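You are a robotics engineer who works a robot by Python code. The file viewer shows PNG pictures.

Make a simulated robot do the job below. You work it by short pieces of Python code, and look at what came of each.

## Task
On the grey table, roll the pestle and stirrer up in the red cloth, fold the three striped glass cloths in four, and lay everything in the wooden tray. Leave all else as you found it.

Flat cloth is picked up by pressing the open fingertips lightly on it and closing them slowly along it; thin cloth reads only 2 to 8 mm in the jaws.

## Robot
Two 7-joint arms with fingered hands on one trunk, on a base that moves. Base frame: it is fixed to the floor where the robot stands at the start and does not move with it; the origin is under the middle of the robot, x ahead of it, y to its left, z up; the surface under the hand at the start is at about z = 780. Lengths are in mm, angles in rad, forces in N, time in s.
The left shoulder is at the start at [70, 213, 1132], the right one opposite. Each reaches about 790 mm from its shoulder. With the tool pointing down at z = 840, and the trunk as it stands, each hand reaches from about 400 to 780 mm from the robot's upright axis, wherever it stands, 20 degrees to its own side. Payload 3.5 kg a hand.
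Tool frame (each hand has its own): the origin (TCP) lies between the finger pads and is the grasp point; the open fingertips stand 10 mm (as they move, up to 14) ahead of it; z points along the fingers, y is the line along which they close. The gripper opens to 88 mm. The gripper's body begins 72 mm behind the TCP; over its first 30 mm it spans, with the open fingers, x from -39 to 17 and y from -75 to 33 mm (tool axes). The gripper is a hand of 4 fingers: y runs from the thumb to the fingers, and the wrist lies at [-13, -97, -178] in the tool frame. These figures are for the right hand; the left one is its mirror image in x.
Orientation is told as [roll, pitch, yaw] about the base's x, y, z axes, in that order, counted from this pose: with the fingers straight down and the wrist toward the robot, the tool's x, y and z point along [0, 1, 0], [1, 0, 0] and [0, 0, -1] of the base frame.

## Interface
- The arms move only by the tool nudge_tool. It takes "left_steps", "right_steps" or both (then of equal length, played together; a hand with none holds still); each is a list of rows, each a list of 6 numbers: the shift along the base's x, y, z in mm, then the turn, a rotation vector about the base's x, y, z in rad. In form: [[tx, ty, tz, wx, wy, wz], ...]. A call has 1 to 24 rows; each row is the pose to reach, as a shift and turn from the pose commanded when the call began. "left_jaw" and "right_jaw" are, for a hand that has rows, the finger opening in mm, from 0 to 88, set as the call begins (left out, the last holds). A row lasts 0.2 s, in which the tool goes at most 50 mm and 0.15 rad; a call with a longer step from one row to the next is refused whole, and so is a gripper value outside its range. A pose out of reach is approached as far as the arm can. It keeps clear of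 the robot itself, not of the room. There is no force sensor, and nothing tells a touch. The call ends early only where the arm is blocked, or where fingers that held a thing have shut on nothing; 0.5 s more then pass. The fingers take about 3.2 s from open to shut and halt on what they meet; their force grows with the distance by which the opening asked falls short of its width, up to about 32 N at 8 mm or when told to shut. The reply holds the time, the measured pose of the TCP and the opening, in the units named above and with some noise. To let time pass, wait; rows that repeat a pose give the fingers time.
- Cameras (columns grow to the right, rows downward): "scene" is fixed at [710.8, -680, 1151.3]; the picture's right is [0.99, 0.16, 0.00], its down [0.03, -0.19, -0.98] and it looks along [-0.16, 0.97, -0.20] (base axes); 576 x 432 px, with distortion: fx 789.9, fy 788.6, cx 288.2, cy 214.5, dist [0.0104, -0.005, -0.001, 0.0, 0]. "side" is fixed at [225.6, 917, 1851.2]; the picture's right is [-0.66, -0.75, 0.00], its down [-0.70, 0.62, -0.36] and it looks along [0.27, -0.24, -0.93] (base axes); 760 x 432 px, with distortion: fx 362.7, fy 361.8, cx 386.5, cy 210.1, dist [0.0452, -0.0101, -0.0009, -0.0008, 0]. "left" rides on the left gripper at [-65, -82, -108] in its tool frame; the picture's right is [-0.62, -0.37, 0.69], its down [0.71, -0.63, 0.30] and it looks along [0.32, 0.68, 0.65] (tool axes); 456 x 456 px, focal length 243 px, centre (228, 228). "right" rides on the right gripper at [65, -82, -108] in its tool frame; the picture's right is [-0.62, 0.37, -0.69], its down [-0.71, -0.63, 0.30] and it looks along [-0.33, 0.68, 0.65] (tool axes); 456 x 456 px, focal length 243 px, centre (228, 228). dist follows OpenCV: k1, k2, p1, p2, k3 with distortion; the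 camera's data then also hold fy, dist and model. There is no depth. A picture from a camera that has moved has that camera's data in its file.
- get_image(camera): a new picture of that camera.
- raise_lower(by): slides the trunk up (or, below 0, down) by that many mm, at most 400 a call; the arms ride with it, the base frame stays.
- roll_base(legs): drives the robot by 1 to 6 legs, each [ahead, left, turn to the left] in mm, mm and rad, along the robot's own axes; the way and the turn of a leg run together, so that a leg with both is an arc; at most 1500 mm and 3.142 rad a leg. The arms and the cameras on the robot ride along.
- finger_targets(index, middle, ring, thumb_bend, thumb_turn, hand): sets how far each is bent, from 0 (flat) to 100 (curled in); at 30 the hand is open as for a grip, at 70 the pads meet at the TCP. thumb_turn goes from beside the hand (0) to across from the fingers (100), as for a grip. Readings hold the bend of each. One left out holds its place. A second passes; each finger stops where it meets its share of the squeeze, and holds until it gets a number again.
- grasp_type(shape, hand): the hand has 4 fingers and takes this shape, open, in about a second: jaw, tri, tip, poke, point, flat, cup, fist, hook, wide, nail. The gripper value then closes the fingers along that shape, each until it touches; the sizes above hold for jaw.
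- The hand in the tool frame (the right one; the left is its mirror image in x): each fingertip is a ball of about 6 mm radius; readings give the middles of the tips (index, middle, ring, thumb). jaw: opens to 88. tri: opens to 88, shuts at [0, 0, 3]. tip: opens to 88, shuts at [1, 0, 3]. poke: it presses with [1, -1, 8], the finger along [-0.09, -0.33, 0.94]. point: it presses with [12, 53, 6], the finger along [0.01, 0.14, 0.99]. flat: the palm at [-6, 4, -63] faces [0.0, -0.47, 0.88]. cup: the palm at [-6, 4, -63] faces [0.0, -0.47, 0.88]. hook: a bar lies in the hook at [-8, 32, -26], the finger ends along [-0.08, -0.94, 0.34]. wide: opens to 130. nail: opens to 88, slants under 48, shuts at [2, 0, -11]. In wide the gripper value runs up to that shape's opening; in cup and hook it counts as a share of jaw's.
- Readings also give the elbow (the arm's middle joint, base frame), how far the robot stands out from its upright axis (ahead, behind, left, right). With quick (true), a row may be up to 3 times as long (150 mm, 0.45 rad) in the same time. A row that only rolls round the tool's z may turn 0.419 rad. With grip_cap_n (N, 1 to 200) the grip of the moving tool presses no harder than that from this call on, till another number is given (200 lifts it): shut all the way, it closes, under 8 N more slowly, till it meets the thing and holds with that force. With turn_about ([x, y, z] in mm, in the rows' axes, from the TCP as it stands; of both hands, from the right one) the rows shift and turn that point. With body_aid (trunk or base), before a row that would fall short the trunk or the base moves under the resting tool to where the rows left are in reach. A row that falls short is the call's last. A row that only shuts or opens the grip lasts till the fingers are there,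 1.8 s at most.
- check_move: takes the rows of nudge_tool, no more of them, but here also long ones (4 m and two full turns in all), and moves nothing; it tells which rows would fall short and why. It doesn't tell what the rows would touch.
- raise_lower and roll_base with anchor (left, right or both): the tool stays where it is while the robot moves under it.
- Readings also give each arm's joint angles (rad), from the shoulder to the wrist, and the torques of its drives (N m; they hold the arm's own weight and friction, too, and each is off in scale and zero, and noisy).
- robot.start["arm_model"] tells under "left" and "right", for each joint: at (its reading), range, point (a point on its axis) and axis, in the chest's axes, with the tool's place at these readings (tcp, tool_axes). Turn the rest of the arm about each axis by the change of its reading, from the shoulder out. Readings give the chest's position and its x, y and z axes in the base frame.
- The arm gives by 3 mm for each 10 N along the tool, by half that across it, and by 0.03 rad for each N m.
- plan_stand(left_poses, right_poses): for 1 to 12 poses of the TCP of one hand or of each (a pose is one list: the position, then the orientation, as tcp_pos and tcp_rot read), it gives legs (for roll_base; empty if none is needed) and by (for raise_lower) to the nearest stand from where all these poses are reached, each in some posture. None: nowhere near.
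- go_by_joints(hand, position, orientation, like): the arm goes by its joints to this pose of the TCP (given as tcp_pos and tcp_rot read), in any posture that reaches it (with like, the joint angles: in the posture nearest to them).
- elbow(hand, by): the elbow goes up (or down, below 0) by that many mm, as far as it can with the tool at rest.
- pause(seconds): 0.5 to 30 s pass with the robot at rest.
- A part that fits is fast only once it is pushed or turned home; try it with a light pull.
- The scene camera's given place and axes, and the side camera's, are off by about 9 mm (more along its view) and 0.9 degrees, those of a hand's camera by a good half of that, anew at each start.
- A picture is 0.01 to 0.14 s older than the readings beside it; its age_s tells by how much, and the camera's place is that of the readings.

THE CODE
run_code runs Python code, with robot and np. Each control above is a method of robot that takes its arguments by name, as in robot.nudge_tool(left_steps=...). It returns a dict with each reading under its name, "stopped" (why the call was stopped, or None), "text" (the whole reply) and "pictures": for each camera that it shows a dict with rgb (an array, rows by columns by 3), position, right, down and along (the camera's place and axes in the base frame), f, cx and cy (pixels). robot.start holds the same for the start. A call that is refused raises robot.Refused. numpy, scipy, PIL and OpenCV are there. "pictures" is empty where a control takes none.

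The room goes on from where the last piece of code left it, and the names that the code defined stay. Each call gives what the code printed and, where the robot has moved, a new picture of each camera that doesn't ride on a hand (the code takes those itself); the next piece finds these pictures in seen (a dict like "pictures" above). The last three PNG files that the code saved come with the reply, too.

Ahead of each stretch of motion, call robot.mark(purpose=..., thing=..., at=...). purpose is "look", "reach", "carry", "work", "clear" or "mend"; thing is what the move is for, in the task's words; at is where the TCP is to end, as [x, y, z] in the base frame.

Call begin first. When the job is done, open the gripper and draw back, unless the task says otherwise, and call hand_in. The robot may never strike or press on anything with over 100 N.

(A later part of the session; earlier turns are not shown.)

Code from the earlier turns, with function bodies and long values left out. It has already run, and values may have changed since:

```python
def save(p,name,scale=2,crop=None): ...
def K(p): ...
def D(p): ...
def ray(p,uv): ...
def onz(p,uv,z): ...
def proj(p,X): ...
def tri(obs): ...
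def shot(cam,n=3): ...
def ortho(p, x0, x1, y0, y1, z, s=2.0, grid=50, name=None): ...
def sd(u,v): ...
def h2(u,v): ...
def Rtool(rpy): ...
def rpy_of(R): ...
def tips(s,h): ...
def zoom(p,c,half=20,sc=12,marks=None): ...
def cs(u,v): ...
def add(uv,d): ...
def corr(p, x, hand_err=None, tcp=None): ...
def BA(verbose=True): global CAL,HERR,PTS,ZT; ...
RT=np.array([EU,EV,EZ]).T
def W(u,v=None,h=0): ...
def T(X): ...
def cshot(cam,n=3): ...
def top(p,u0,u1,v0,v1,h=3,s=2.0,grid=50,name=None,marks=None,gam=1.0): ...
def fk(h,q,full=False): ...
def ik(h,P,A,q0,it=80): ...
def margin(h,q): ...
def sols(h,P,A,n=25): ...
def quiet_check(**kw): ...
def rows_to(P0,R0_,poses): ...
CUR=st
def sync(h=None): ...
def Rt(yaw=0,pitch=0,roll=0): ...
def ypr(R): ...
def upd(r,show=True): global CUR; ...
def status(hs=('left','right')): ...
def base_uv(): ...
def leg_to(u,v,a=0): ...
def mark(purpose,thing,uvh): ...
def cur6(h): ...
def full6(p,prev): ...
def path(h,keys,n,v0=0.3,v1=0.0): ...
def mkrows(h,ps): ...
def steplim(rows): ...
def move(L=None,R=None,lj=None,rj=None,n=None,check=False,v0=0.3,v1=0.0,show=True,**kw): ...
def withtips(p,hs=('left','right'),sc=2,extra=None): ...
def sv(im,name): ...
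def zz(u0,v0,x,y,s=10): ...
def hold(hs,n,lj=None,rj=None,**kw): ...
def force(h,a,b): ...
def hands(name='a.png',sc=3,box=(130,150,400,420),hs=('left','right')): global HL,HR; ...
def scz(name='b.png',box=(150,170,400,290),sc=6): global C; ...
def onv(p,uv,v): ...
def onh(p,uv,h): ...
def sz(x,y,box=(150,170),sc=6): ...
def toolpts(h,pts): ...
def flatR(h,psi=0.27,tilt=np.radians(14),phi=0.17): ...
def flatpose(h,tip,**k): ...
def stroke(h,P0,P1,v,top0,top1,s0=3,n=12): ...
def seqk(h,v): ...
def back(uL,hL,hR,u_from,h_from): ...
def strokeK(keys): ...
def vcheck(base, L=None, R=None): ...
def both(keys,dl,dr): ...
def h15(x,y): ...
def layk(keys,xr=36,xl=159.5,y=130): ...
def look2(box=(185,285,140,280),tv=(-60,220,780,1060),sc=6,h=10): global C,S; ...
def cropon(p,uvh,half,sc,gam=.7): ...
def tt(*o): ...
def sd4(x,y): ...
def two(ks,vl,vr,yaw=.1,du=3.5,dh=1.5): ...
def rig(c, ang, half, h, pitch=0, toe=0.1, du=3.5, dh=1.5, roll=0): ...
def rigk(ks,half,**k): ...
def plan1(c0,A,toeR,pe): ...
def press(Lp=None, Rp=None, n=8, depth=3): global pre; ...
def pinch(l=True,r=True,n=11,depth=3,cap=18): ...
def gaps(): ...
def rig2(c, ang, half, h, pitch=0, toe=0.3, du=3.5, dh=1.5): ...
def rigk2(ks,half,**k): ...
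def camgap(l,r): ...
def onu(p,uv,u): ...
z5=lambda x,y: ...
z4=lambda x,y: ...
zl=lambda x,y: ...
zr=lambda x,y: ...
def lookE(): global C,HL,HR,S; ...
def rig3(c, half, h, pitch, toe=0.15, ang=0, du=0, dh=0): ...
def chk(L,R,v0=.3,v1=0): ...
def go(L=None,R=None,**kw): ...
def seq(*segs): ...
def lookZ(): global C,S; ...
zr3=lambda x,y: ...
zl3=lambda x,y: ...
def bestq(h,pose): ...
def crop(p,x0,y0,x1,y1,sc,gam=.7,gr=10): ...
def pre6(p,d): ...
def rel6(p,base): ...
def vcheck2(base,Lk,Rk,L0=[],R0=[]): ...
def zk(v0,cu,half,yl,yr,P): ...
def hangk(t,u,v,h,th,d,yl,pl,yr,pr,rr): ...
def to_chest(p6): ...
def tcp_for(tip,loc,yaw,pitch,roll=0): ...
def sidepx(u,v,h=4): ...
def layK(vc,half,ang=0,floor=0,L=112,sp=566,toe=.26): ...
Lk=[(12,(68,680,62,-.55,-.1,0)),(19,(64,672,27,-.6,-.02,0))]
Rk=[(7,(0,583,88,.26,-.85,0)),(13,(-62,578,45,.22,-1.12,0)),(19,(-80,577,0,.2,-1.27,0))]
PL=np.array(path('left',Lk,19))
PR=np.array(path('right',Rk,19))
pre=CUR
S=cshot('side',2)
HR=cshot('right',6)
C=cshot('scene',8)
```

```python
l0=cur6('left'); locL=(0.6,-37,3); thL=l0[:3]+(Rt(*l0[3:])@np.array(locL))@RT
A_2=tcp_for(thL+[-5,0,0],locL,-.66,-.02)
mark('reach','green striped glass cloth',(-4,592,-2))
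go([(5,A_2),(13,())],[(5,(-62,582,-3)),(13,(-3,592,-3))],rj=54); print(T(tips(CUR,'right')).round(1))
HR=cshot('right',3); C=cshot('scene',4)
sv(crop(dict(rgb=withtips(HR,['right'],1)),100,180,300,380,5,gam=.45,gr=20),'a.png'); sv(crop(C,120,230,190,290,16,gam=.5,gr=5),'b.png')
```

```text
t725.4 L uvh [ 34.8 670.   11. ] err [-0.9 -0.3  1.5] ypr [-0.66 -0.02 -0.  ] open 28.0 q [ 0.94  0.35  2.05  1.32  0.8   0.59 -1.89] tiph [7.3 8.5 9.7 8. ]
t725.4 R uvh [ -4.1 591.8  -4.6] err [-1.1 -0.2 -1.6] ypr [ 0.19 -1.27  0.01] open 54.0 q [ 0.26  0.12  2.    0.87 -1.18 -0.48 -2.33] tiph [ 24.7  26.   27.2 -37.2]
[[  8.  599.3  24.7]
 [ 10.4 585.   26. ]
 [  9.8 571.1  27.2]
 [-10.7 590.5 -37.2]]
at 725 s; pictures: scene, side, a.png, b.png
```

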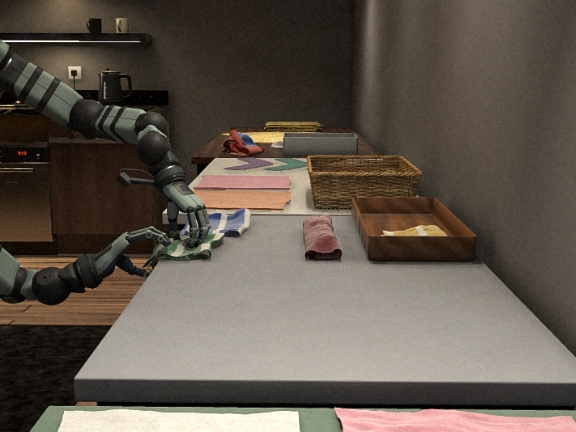

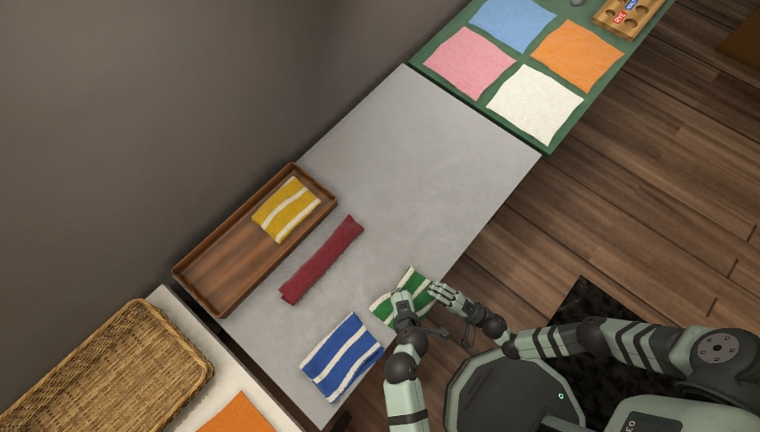

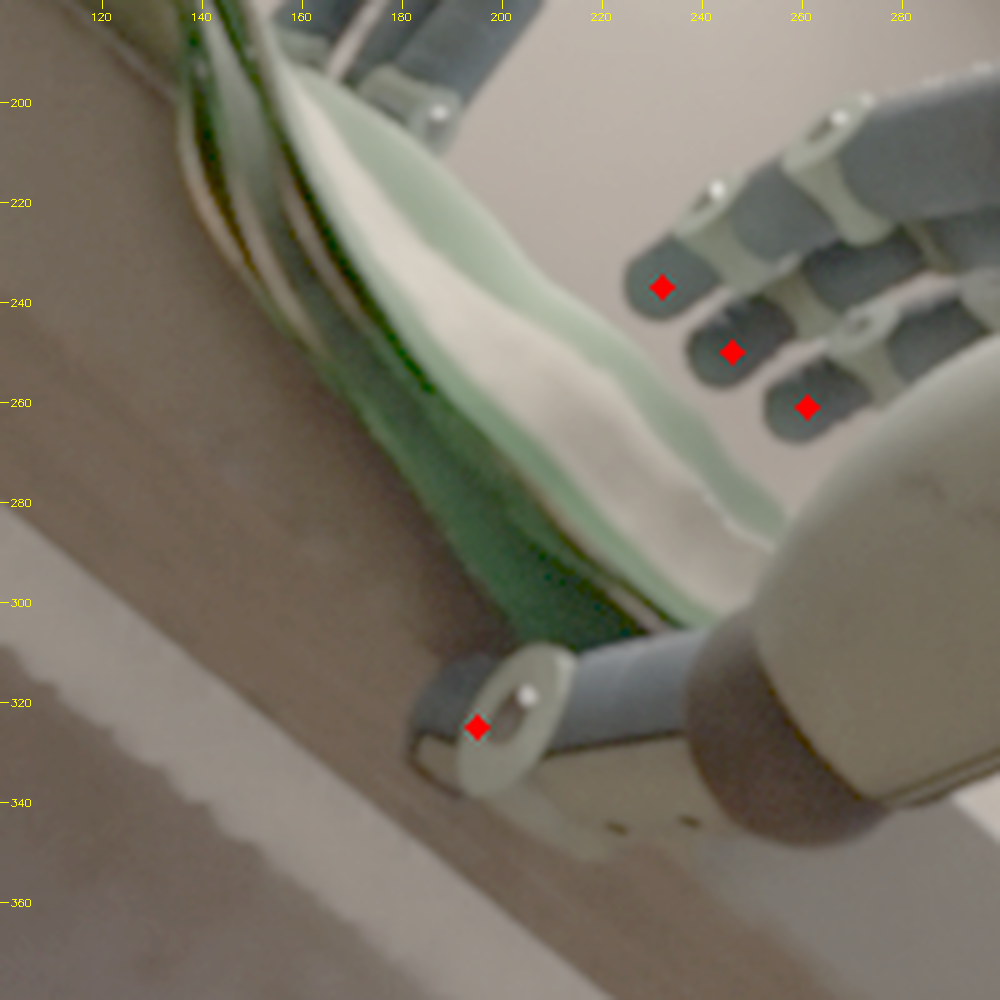

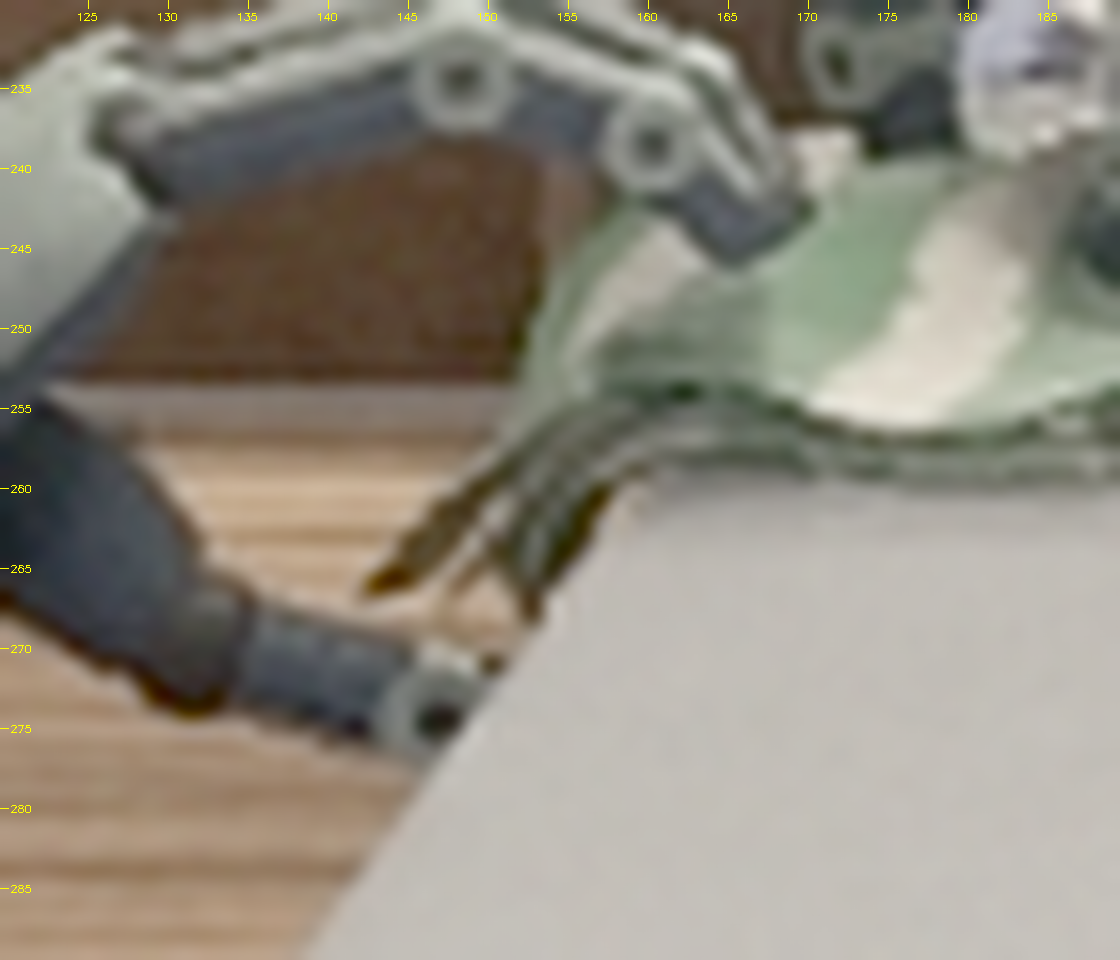

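```python
print(CUR['left_fingertips'],T(tips(CUR,'left')).round(1),force('left',pre,CUR)[0]); print({k:CUR[k] for k in CUR if 'left' in k and ('bend' in k or 'open' in k or 'hold' in k or 'grip' in k)})
HL=cshot('left',2); S=cshot('side',3); sv(crop(HL,100,100,456,456,3,gam=.7,gr=20),'a.png'); top(S,-60,140,540,800,8,4,gam=.7,grid=20,name='b.png'); sv(crop(C,140,215,240,275,12,gam=.6,gr=10),'c.png')
```

```text
[[-5.5, 19.4, 4.1], [8.7, 19.6, 2.9], [23.1, 13.7, 1.6], [0.3, -21.6, 2.5]] [[ 46.8 653.7   7.3]
 [ 55.6 664.9   8.5]
 [ 59.7 679.9   9.7]
 [ 17.9 683.4   8. ]] [ 0.4 -0.   5.5]
{'left_opening': 28.0, 'left_bend': [58.0, 57.0, 63.0, 55.0, 100.0]}
at 725 s; pictures: a.png, b.png, c.png
```

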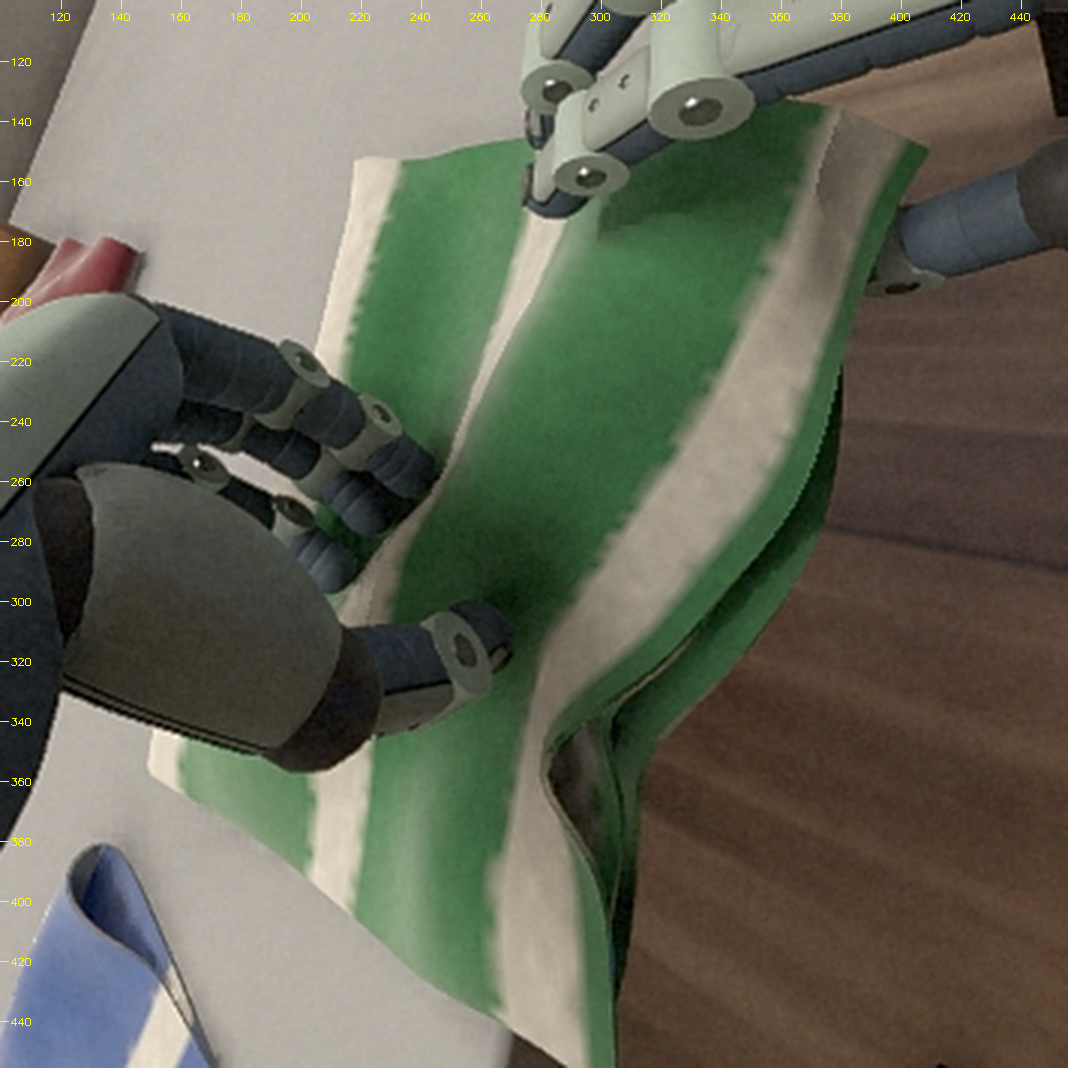

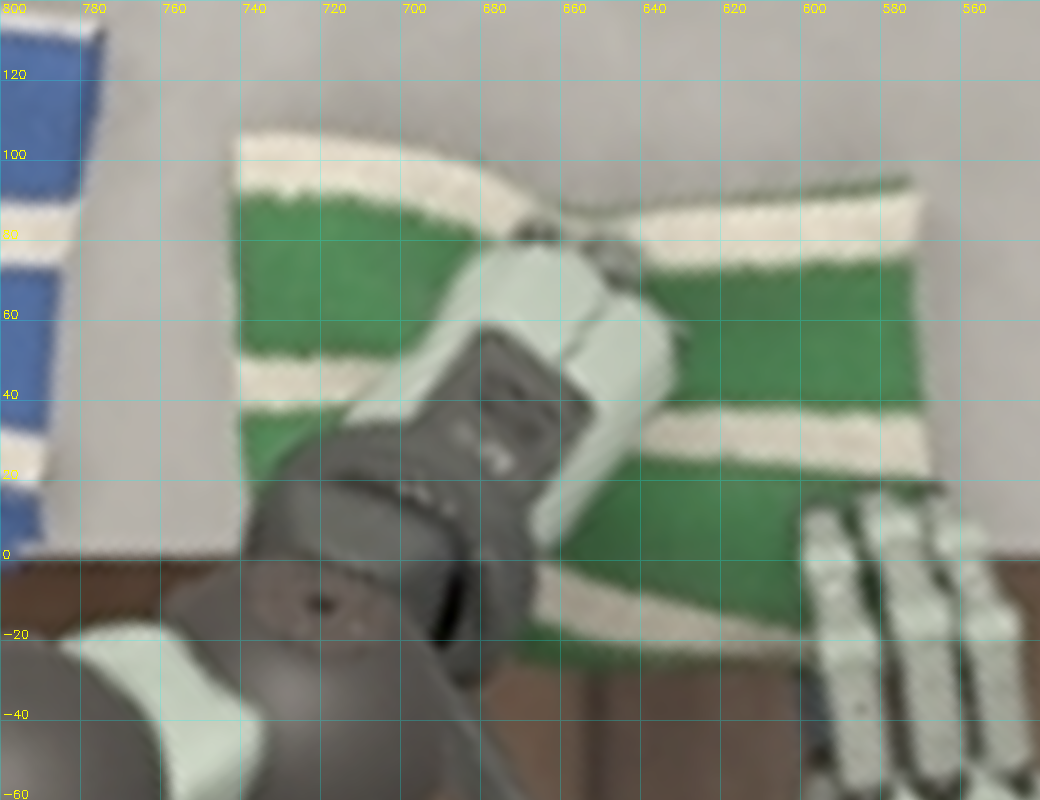

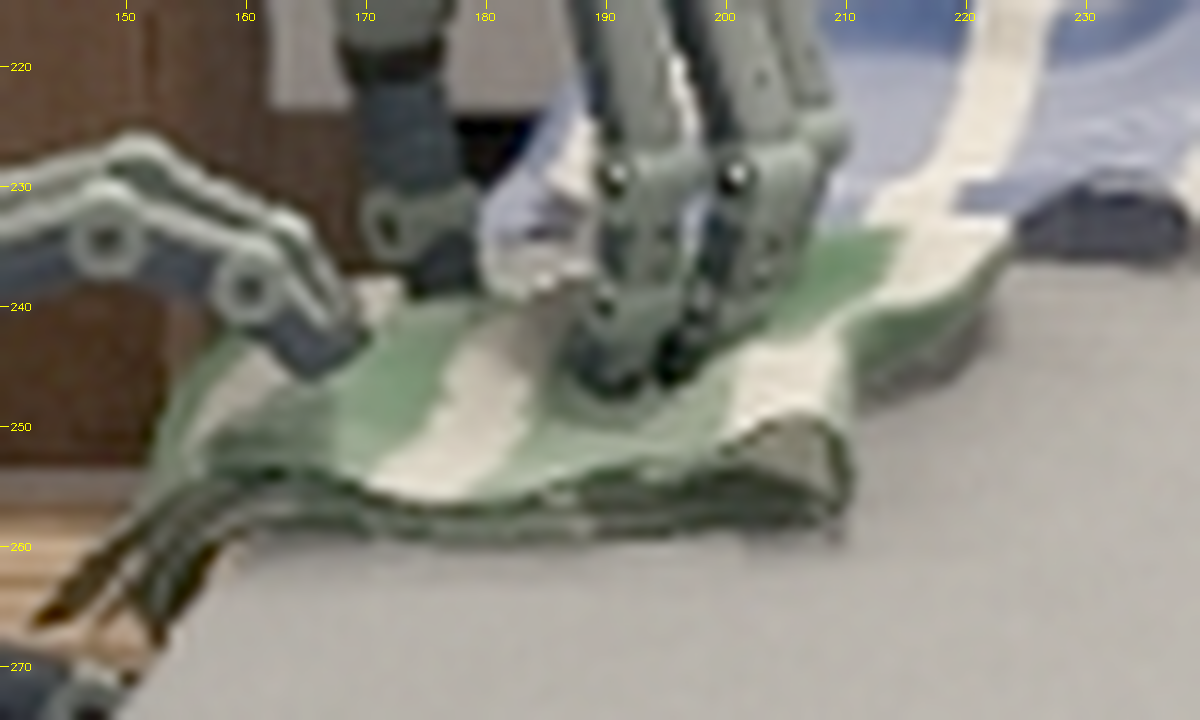

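```python
print([onu(HR,(203,308),u) for u in(-10,-20)])
go(None,[(1,(-1.5,592,-3)),(5,(-6,592,3)),(10,(-11,592,9)),(13,())],rj=0,grip_cap_n=15,v0=1); gaps()
HR=cshot('right',3); C=cshot('scene',4); HL=cshot('left',1)
sv(crop(HR,60,140,300,360,4.5,gam=.45,gr=20),'a.png'); sv(crop(C,120,230,190,290,16,gam=.5,gr=5),'b.png'); sv(crop(HL,200,60,456,456,2.6,gam=.7,gr=20),'c.png')
```

```text
[array([-10. , 592.1, -28. ]), array([-20. , 595.1, -29.8])]
t728.4 R uvh [-12.8 591.5   7.7] err [-1.8 -0.5 -1.3] ypr [ 0.2  -1.28  0.01] open 0.0 q [ 0.26  0.18  1.94  1.   -1.19 -0.4  -2.38] tiph [ 9.3  9.   8.1 -5.4]
left [[-5.5, 19.4, 4.1], [8.7, 19.6, 2.9], [23.2, 12.3, 1.5], [0.3, -19.2, 1.9]] gap [39.1 39.7]
right [[3.1, 2.9, 4.2], [-9.3, 2.8, 4.7], [-24.0, 0.9, 1.3], [-0.7, -12.7, 3.1]] gap [16.1 17.8]
at 728 s; pictures: scene, side, a.png, b.png, c.png
```

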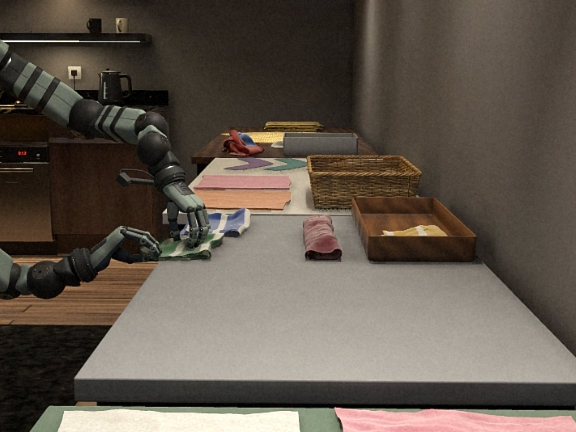

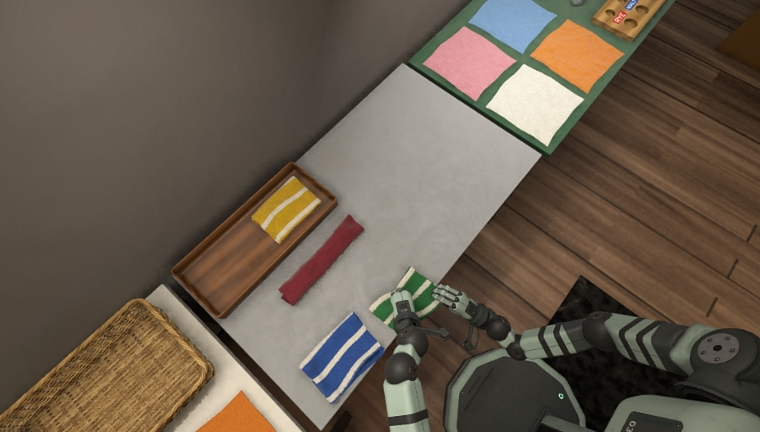

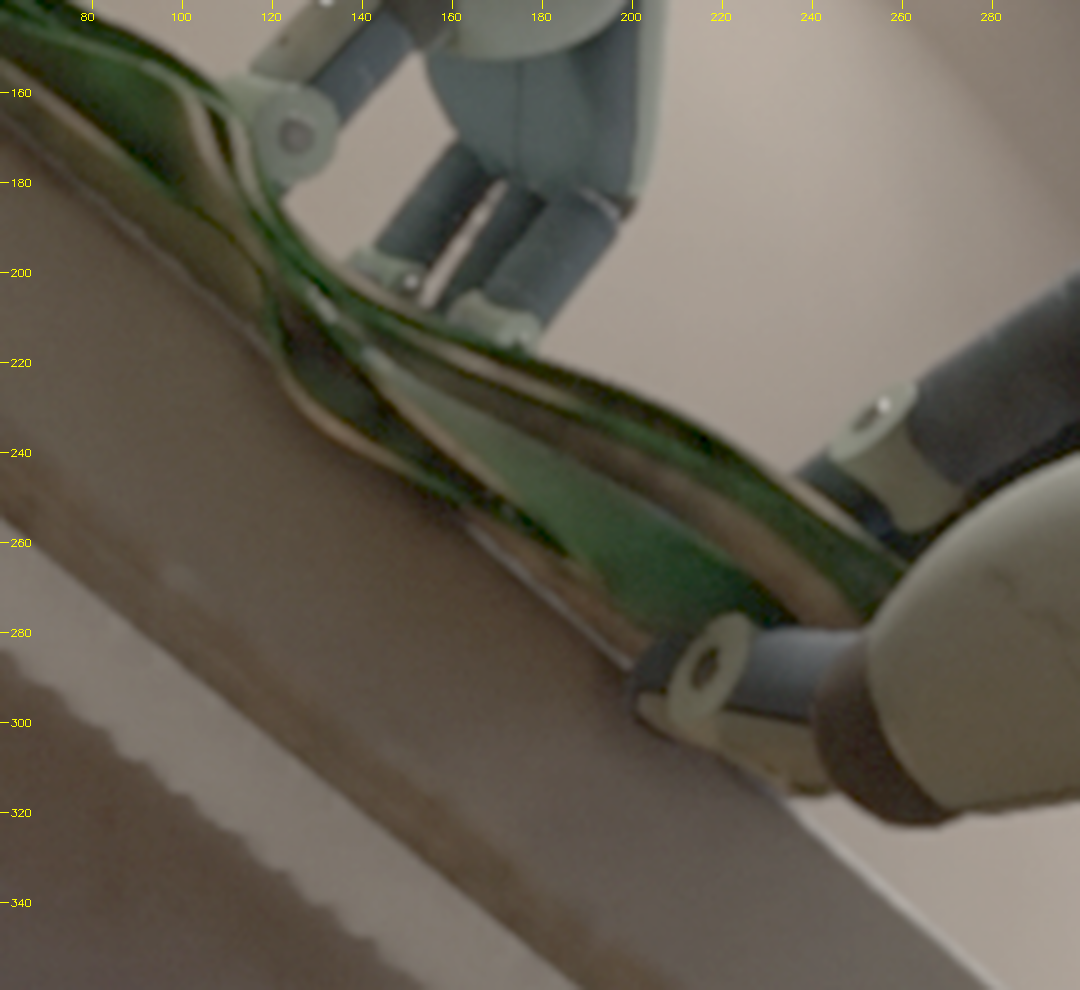

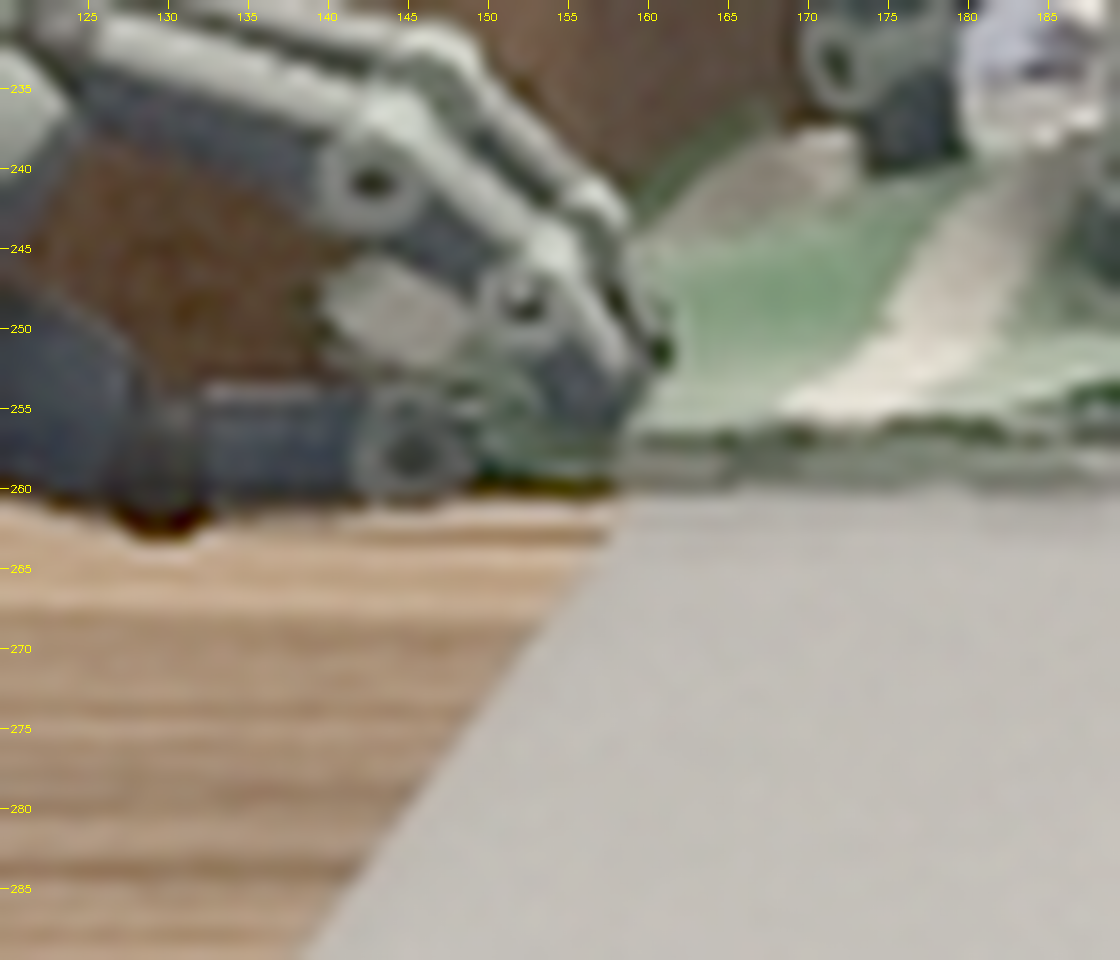

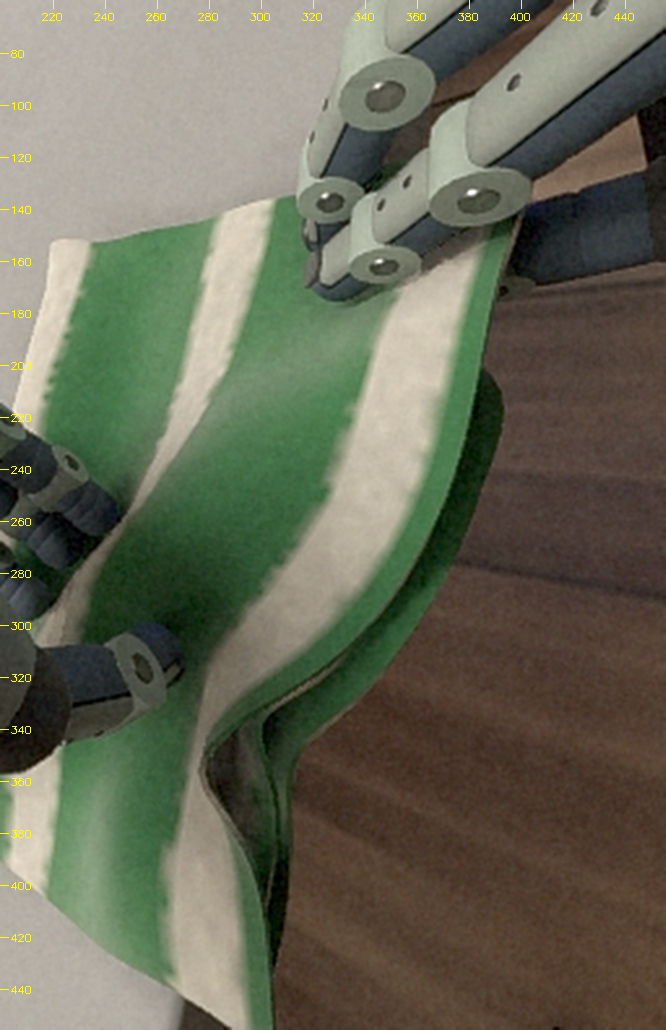

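```python
l0=cur6('left')
mark('reach','green striped glass cloth',(-4,725,0))
Lk=[(4,(l0[0],l0[1]+2,48)),(12,(-12,715,80,-.42,-.62,0)),(17,(-62,735,48,-.28,-1.05,0)),(22,(-78,738,0,-.22,-1.27,0))]
Rk=[(5,()),(10,(-16,591,16,.2,-1.25,0)),(22,())]
PL=np.array(path('left',Lk,22)); PR=np.array(path('right',Rk,22)); print([camgap(a,b) for a,b in zip(PL,PR)][1::2])
go(Lk,Rk,lj=52); gaps()
HL=cshot('left',3); C=cshot('scene',2); S=cshot('side',3)
sv(crop(dict(rgb=withtips(HL,['left'],1)),176,100,456,380,4,gam=.45,gr=20),'a.png'); sv(crop(C,120,215,240,285,10,gr=10),'b.png'); top(S,-100,140,540,800,4,3.5,name='c.png',gam=.7,grid=20)
```

```text
[192.3, 211.2, 214.2, 202.5, 185.0, 167.9, 144.9, 121.8, 105.5, 96.7, 97.6]
t733.4 L uvh [-80.  738.3  -2.3] err [-2.   0.3 -2.3] ypr [-0.2  -1.27 -0.02] open 51.8 q [ 0.11  0.31  1.91  1.2  -1.24 -0.46 -2.42] tiph [ 26.5  27.8  28.5 -34.3]
t733.4 R uvh [-17.2 591.   13.9] err [-1.2 -0.  -2.1] ypr [ 0.2  -1.25 -0.  ] open 0.0 q [ 0.26  0.24  1.9   1.11 -1.18 -0.33 -2.44] tiph [14.7 15.1 13.9  2.1]
left [[-4.2, 31.6, 4.5], [8.7, 32.4, 2.5], [22.9, 32.4, -0.2], [-0.4, -33.0, 1.8]] gap [64.8 66. ]
right [[6.3, 2.3, 4.5], [-9.3, 2.8, 4.7], [-24.1, -0.2, -0.4], [0.3, -11.5, 2.8]] gap [15.1 17.3]
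at 733 s; pictures: scene, side, a.png, b.png, c.png
```

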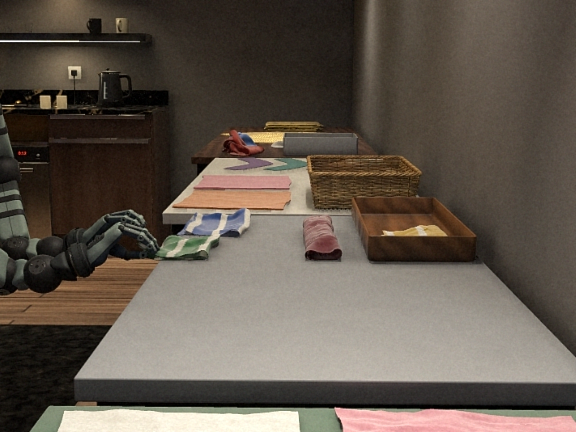

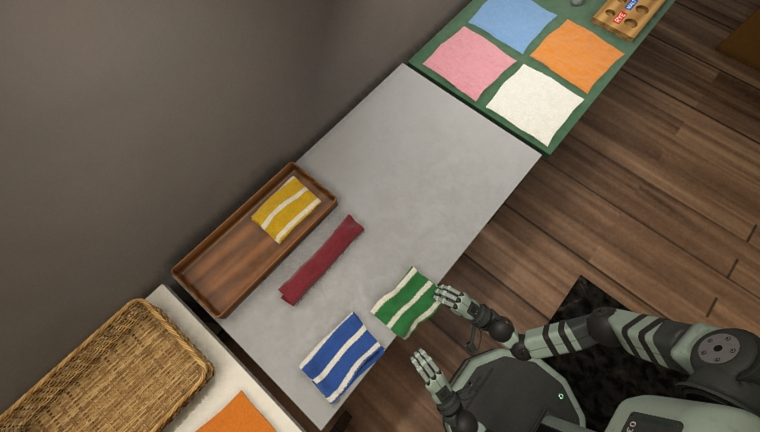

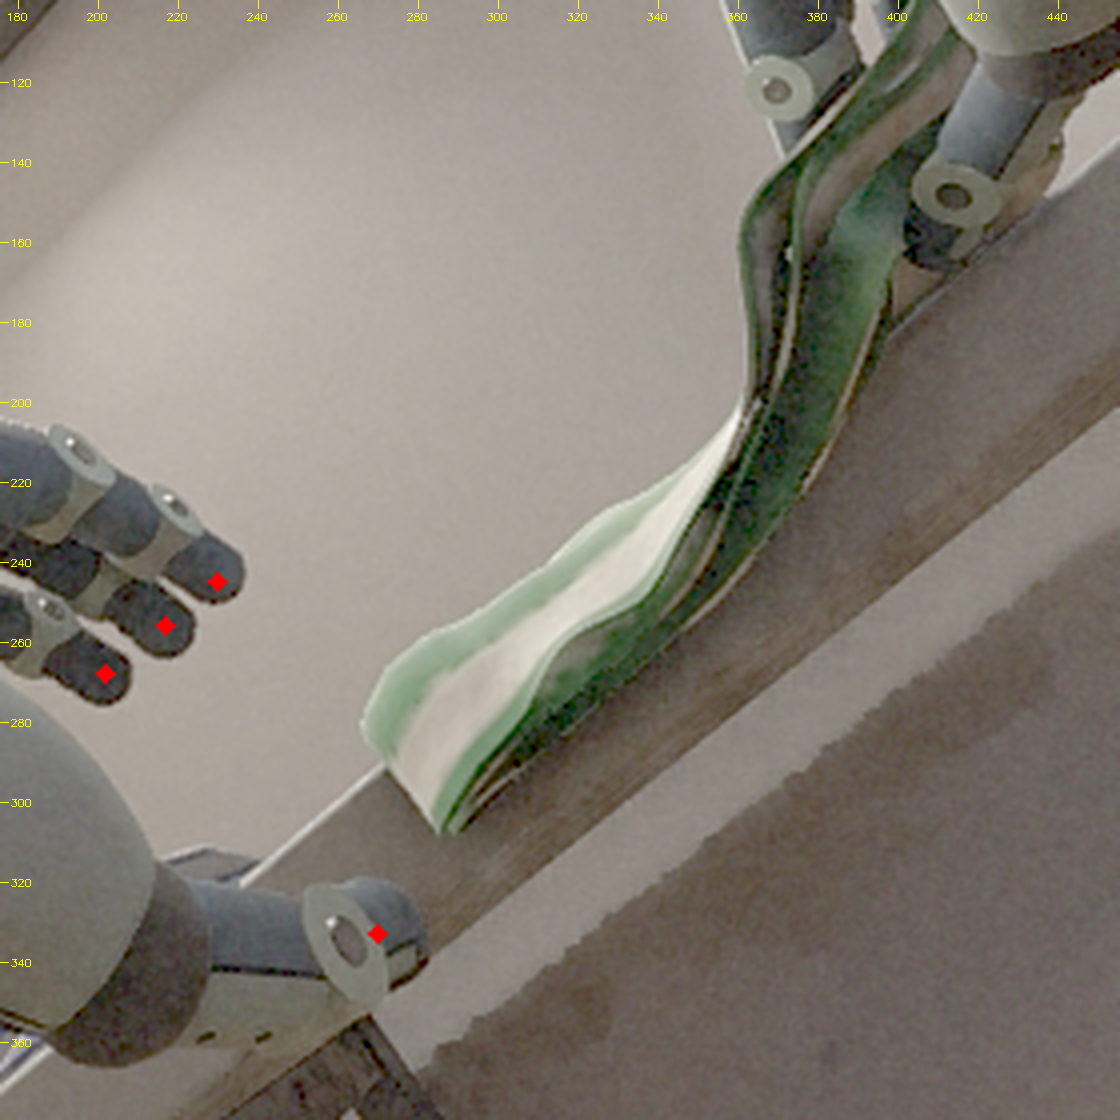

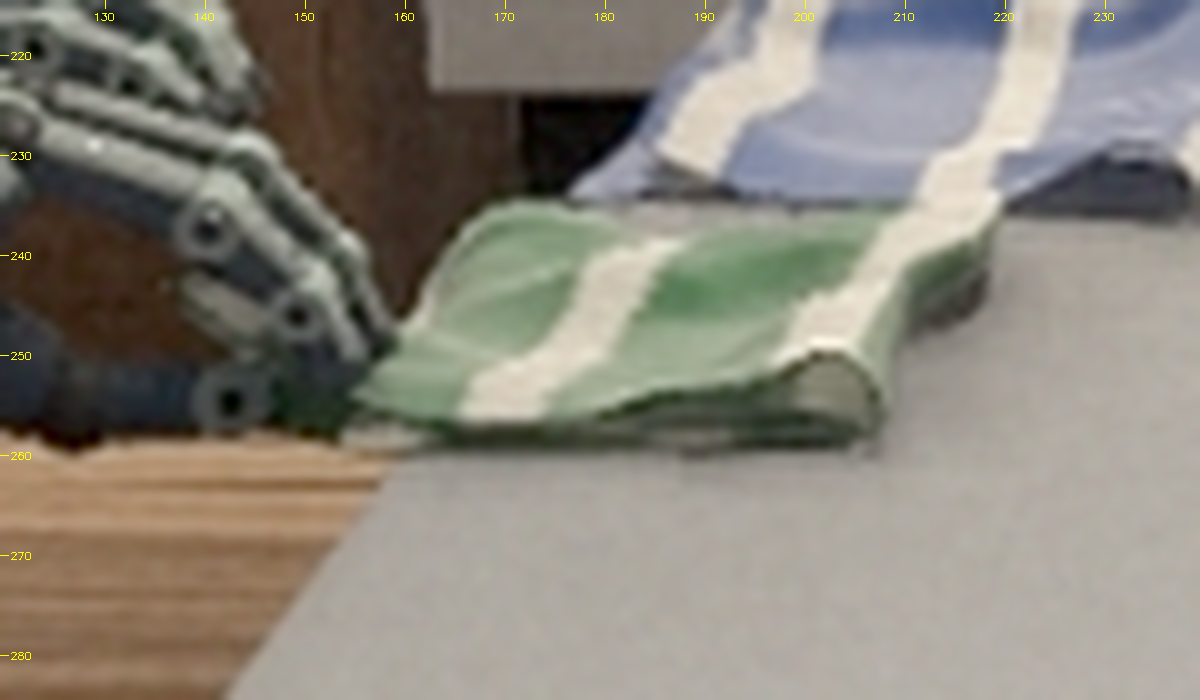

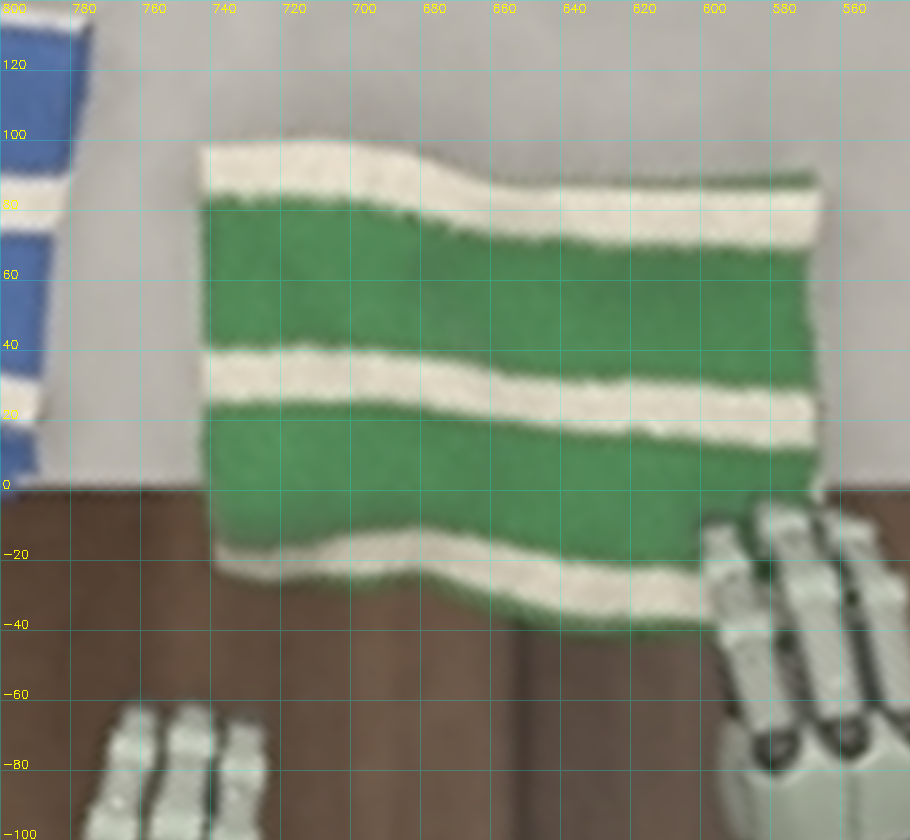

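```python
print([onu(HL,px,-20) for px in [(288,308),(305,289),(320,277)]])
Lk=[(4,(-55,730,-3)),(11,(-1.5,721,-3,-.23,-1.27,0))]; print(camgap(Lk[-1][1],cur6('right')))
go(Lk,None,lj=56); print(T(tips(CUR,'left')).round(1))
HL=cshot('left',3); sv(crop(dict(rgb=withtips(HL,['left'],1)),156,180,356,380,5,gam=.45,gr=20),'a.png')
```

```text
[array([-20. , 735. , -24.5]), array([-20. , 715.4, -21.8]), array([-20. , 700.9, -22.1])]
63.1
t736.0 L uvh [ -3.4 721.1  -4.4] err [-1.9  0.1 -1.4] ypr [-0.23 -1.27 -0.  ] open 54.9 q [ 0.26  0.15  2.04  0.91 -1.1  -0.52 -2.35] tiph [ 27.2  27.4  28.  -38.6]
[[  8.7 712.7  27.2]
 [ 11.7 727.4  27.4]
 [ 11.1 741.   28. ]
 [-11.9 723.  -38.6]]
at 736 s; pictures: scene, side, a.png
```

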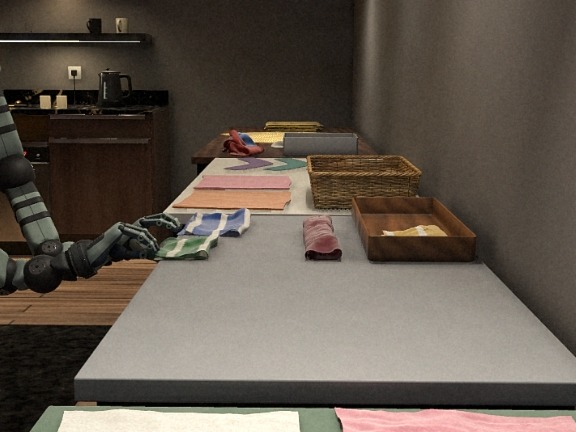

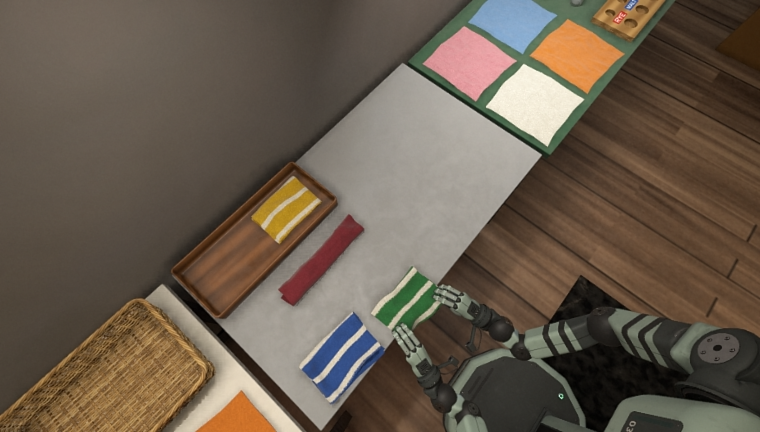

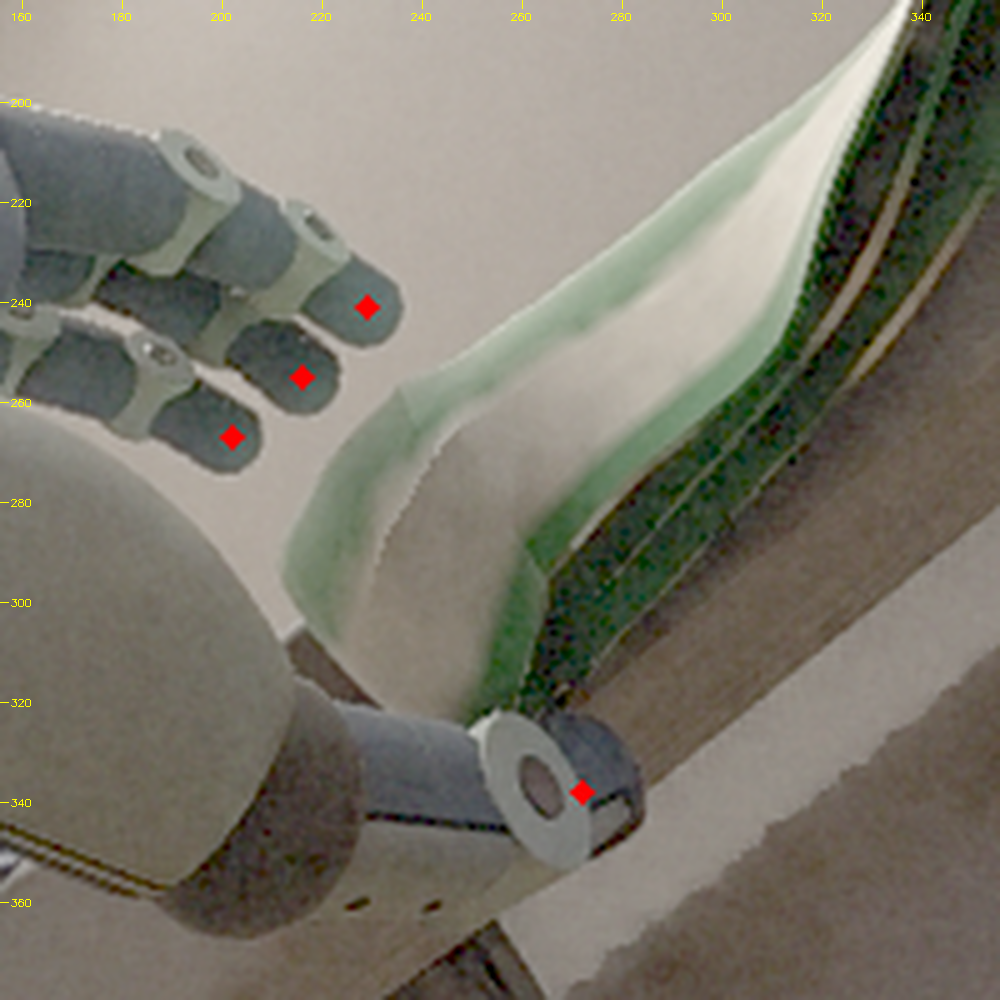

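```python
HR=cshot('right',4); S=cshot('side',4); C=cshot('scene',3); HL=cshot('left',3)
for px in [(268,318),(303,283),(325,257),(260,320),(264,295)]: print(px,[onu(HL,px,u) for u in (-5,-12,-20)])
sv(crop(dict(rgb=withtips(HR,['left'],1)),0,60,240,320,4.5,gam=.45,gr=20),'a.png'); top(S,-80,120,540,800,4,4,name='c.png',gam=.7,grid=20); sv(crop(C,130,215,220,275,13,gr=10),'b.png')
```

```text
(268, 318) [array([ -5. , 720.1, -29.5]), array([-12. , 718.4, -30.3]), array([-20. , 716.5, -31.2])]
(303, 283) [array([ -5. , 693.2, -27.3]), array([-12. , 692.9, -28.2]), array([-20. , 692.5, -29.3])]
(325, 257) [array([ -5. , 675.3, -24.5]), array([-12. , 675.9, -25.5]), array([-20. , 676.5, -26.7])]
(260, 320) [array([ -5. , 724.4, -27.6]), array([-12. , 722.5, -28.5]), array([-20. , 720.3, -29.5])]
(264, 295) [array([ -5. , 714.1, -18.8]), array([-12. , 712.7, -20.2]), array([-20. , 711.1, -21.7])]
at 736 s; pictures: a.png, c.png, b.png
```

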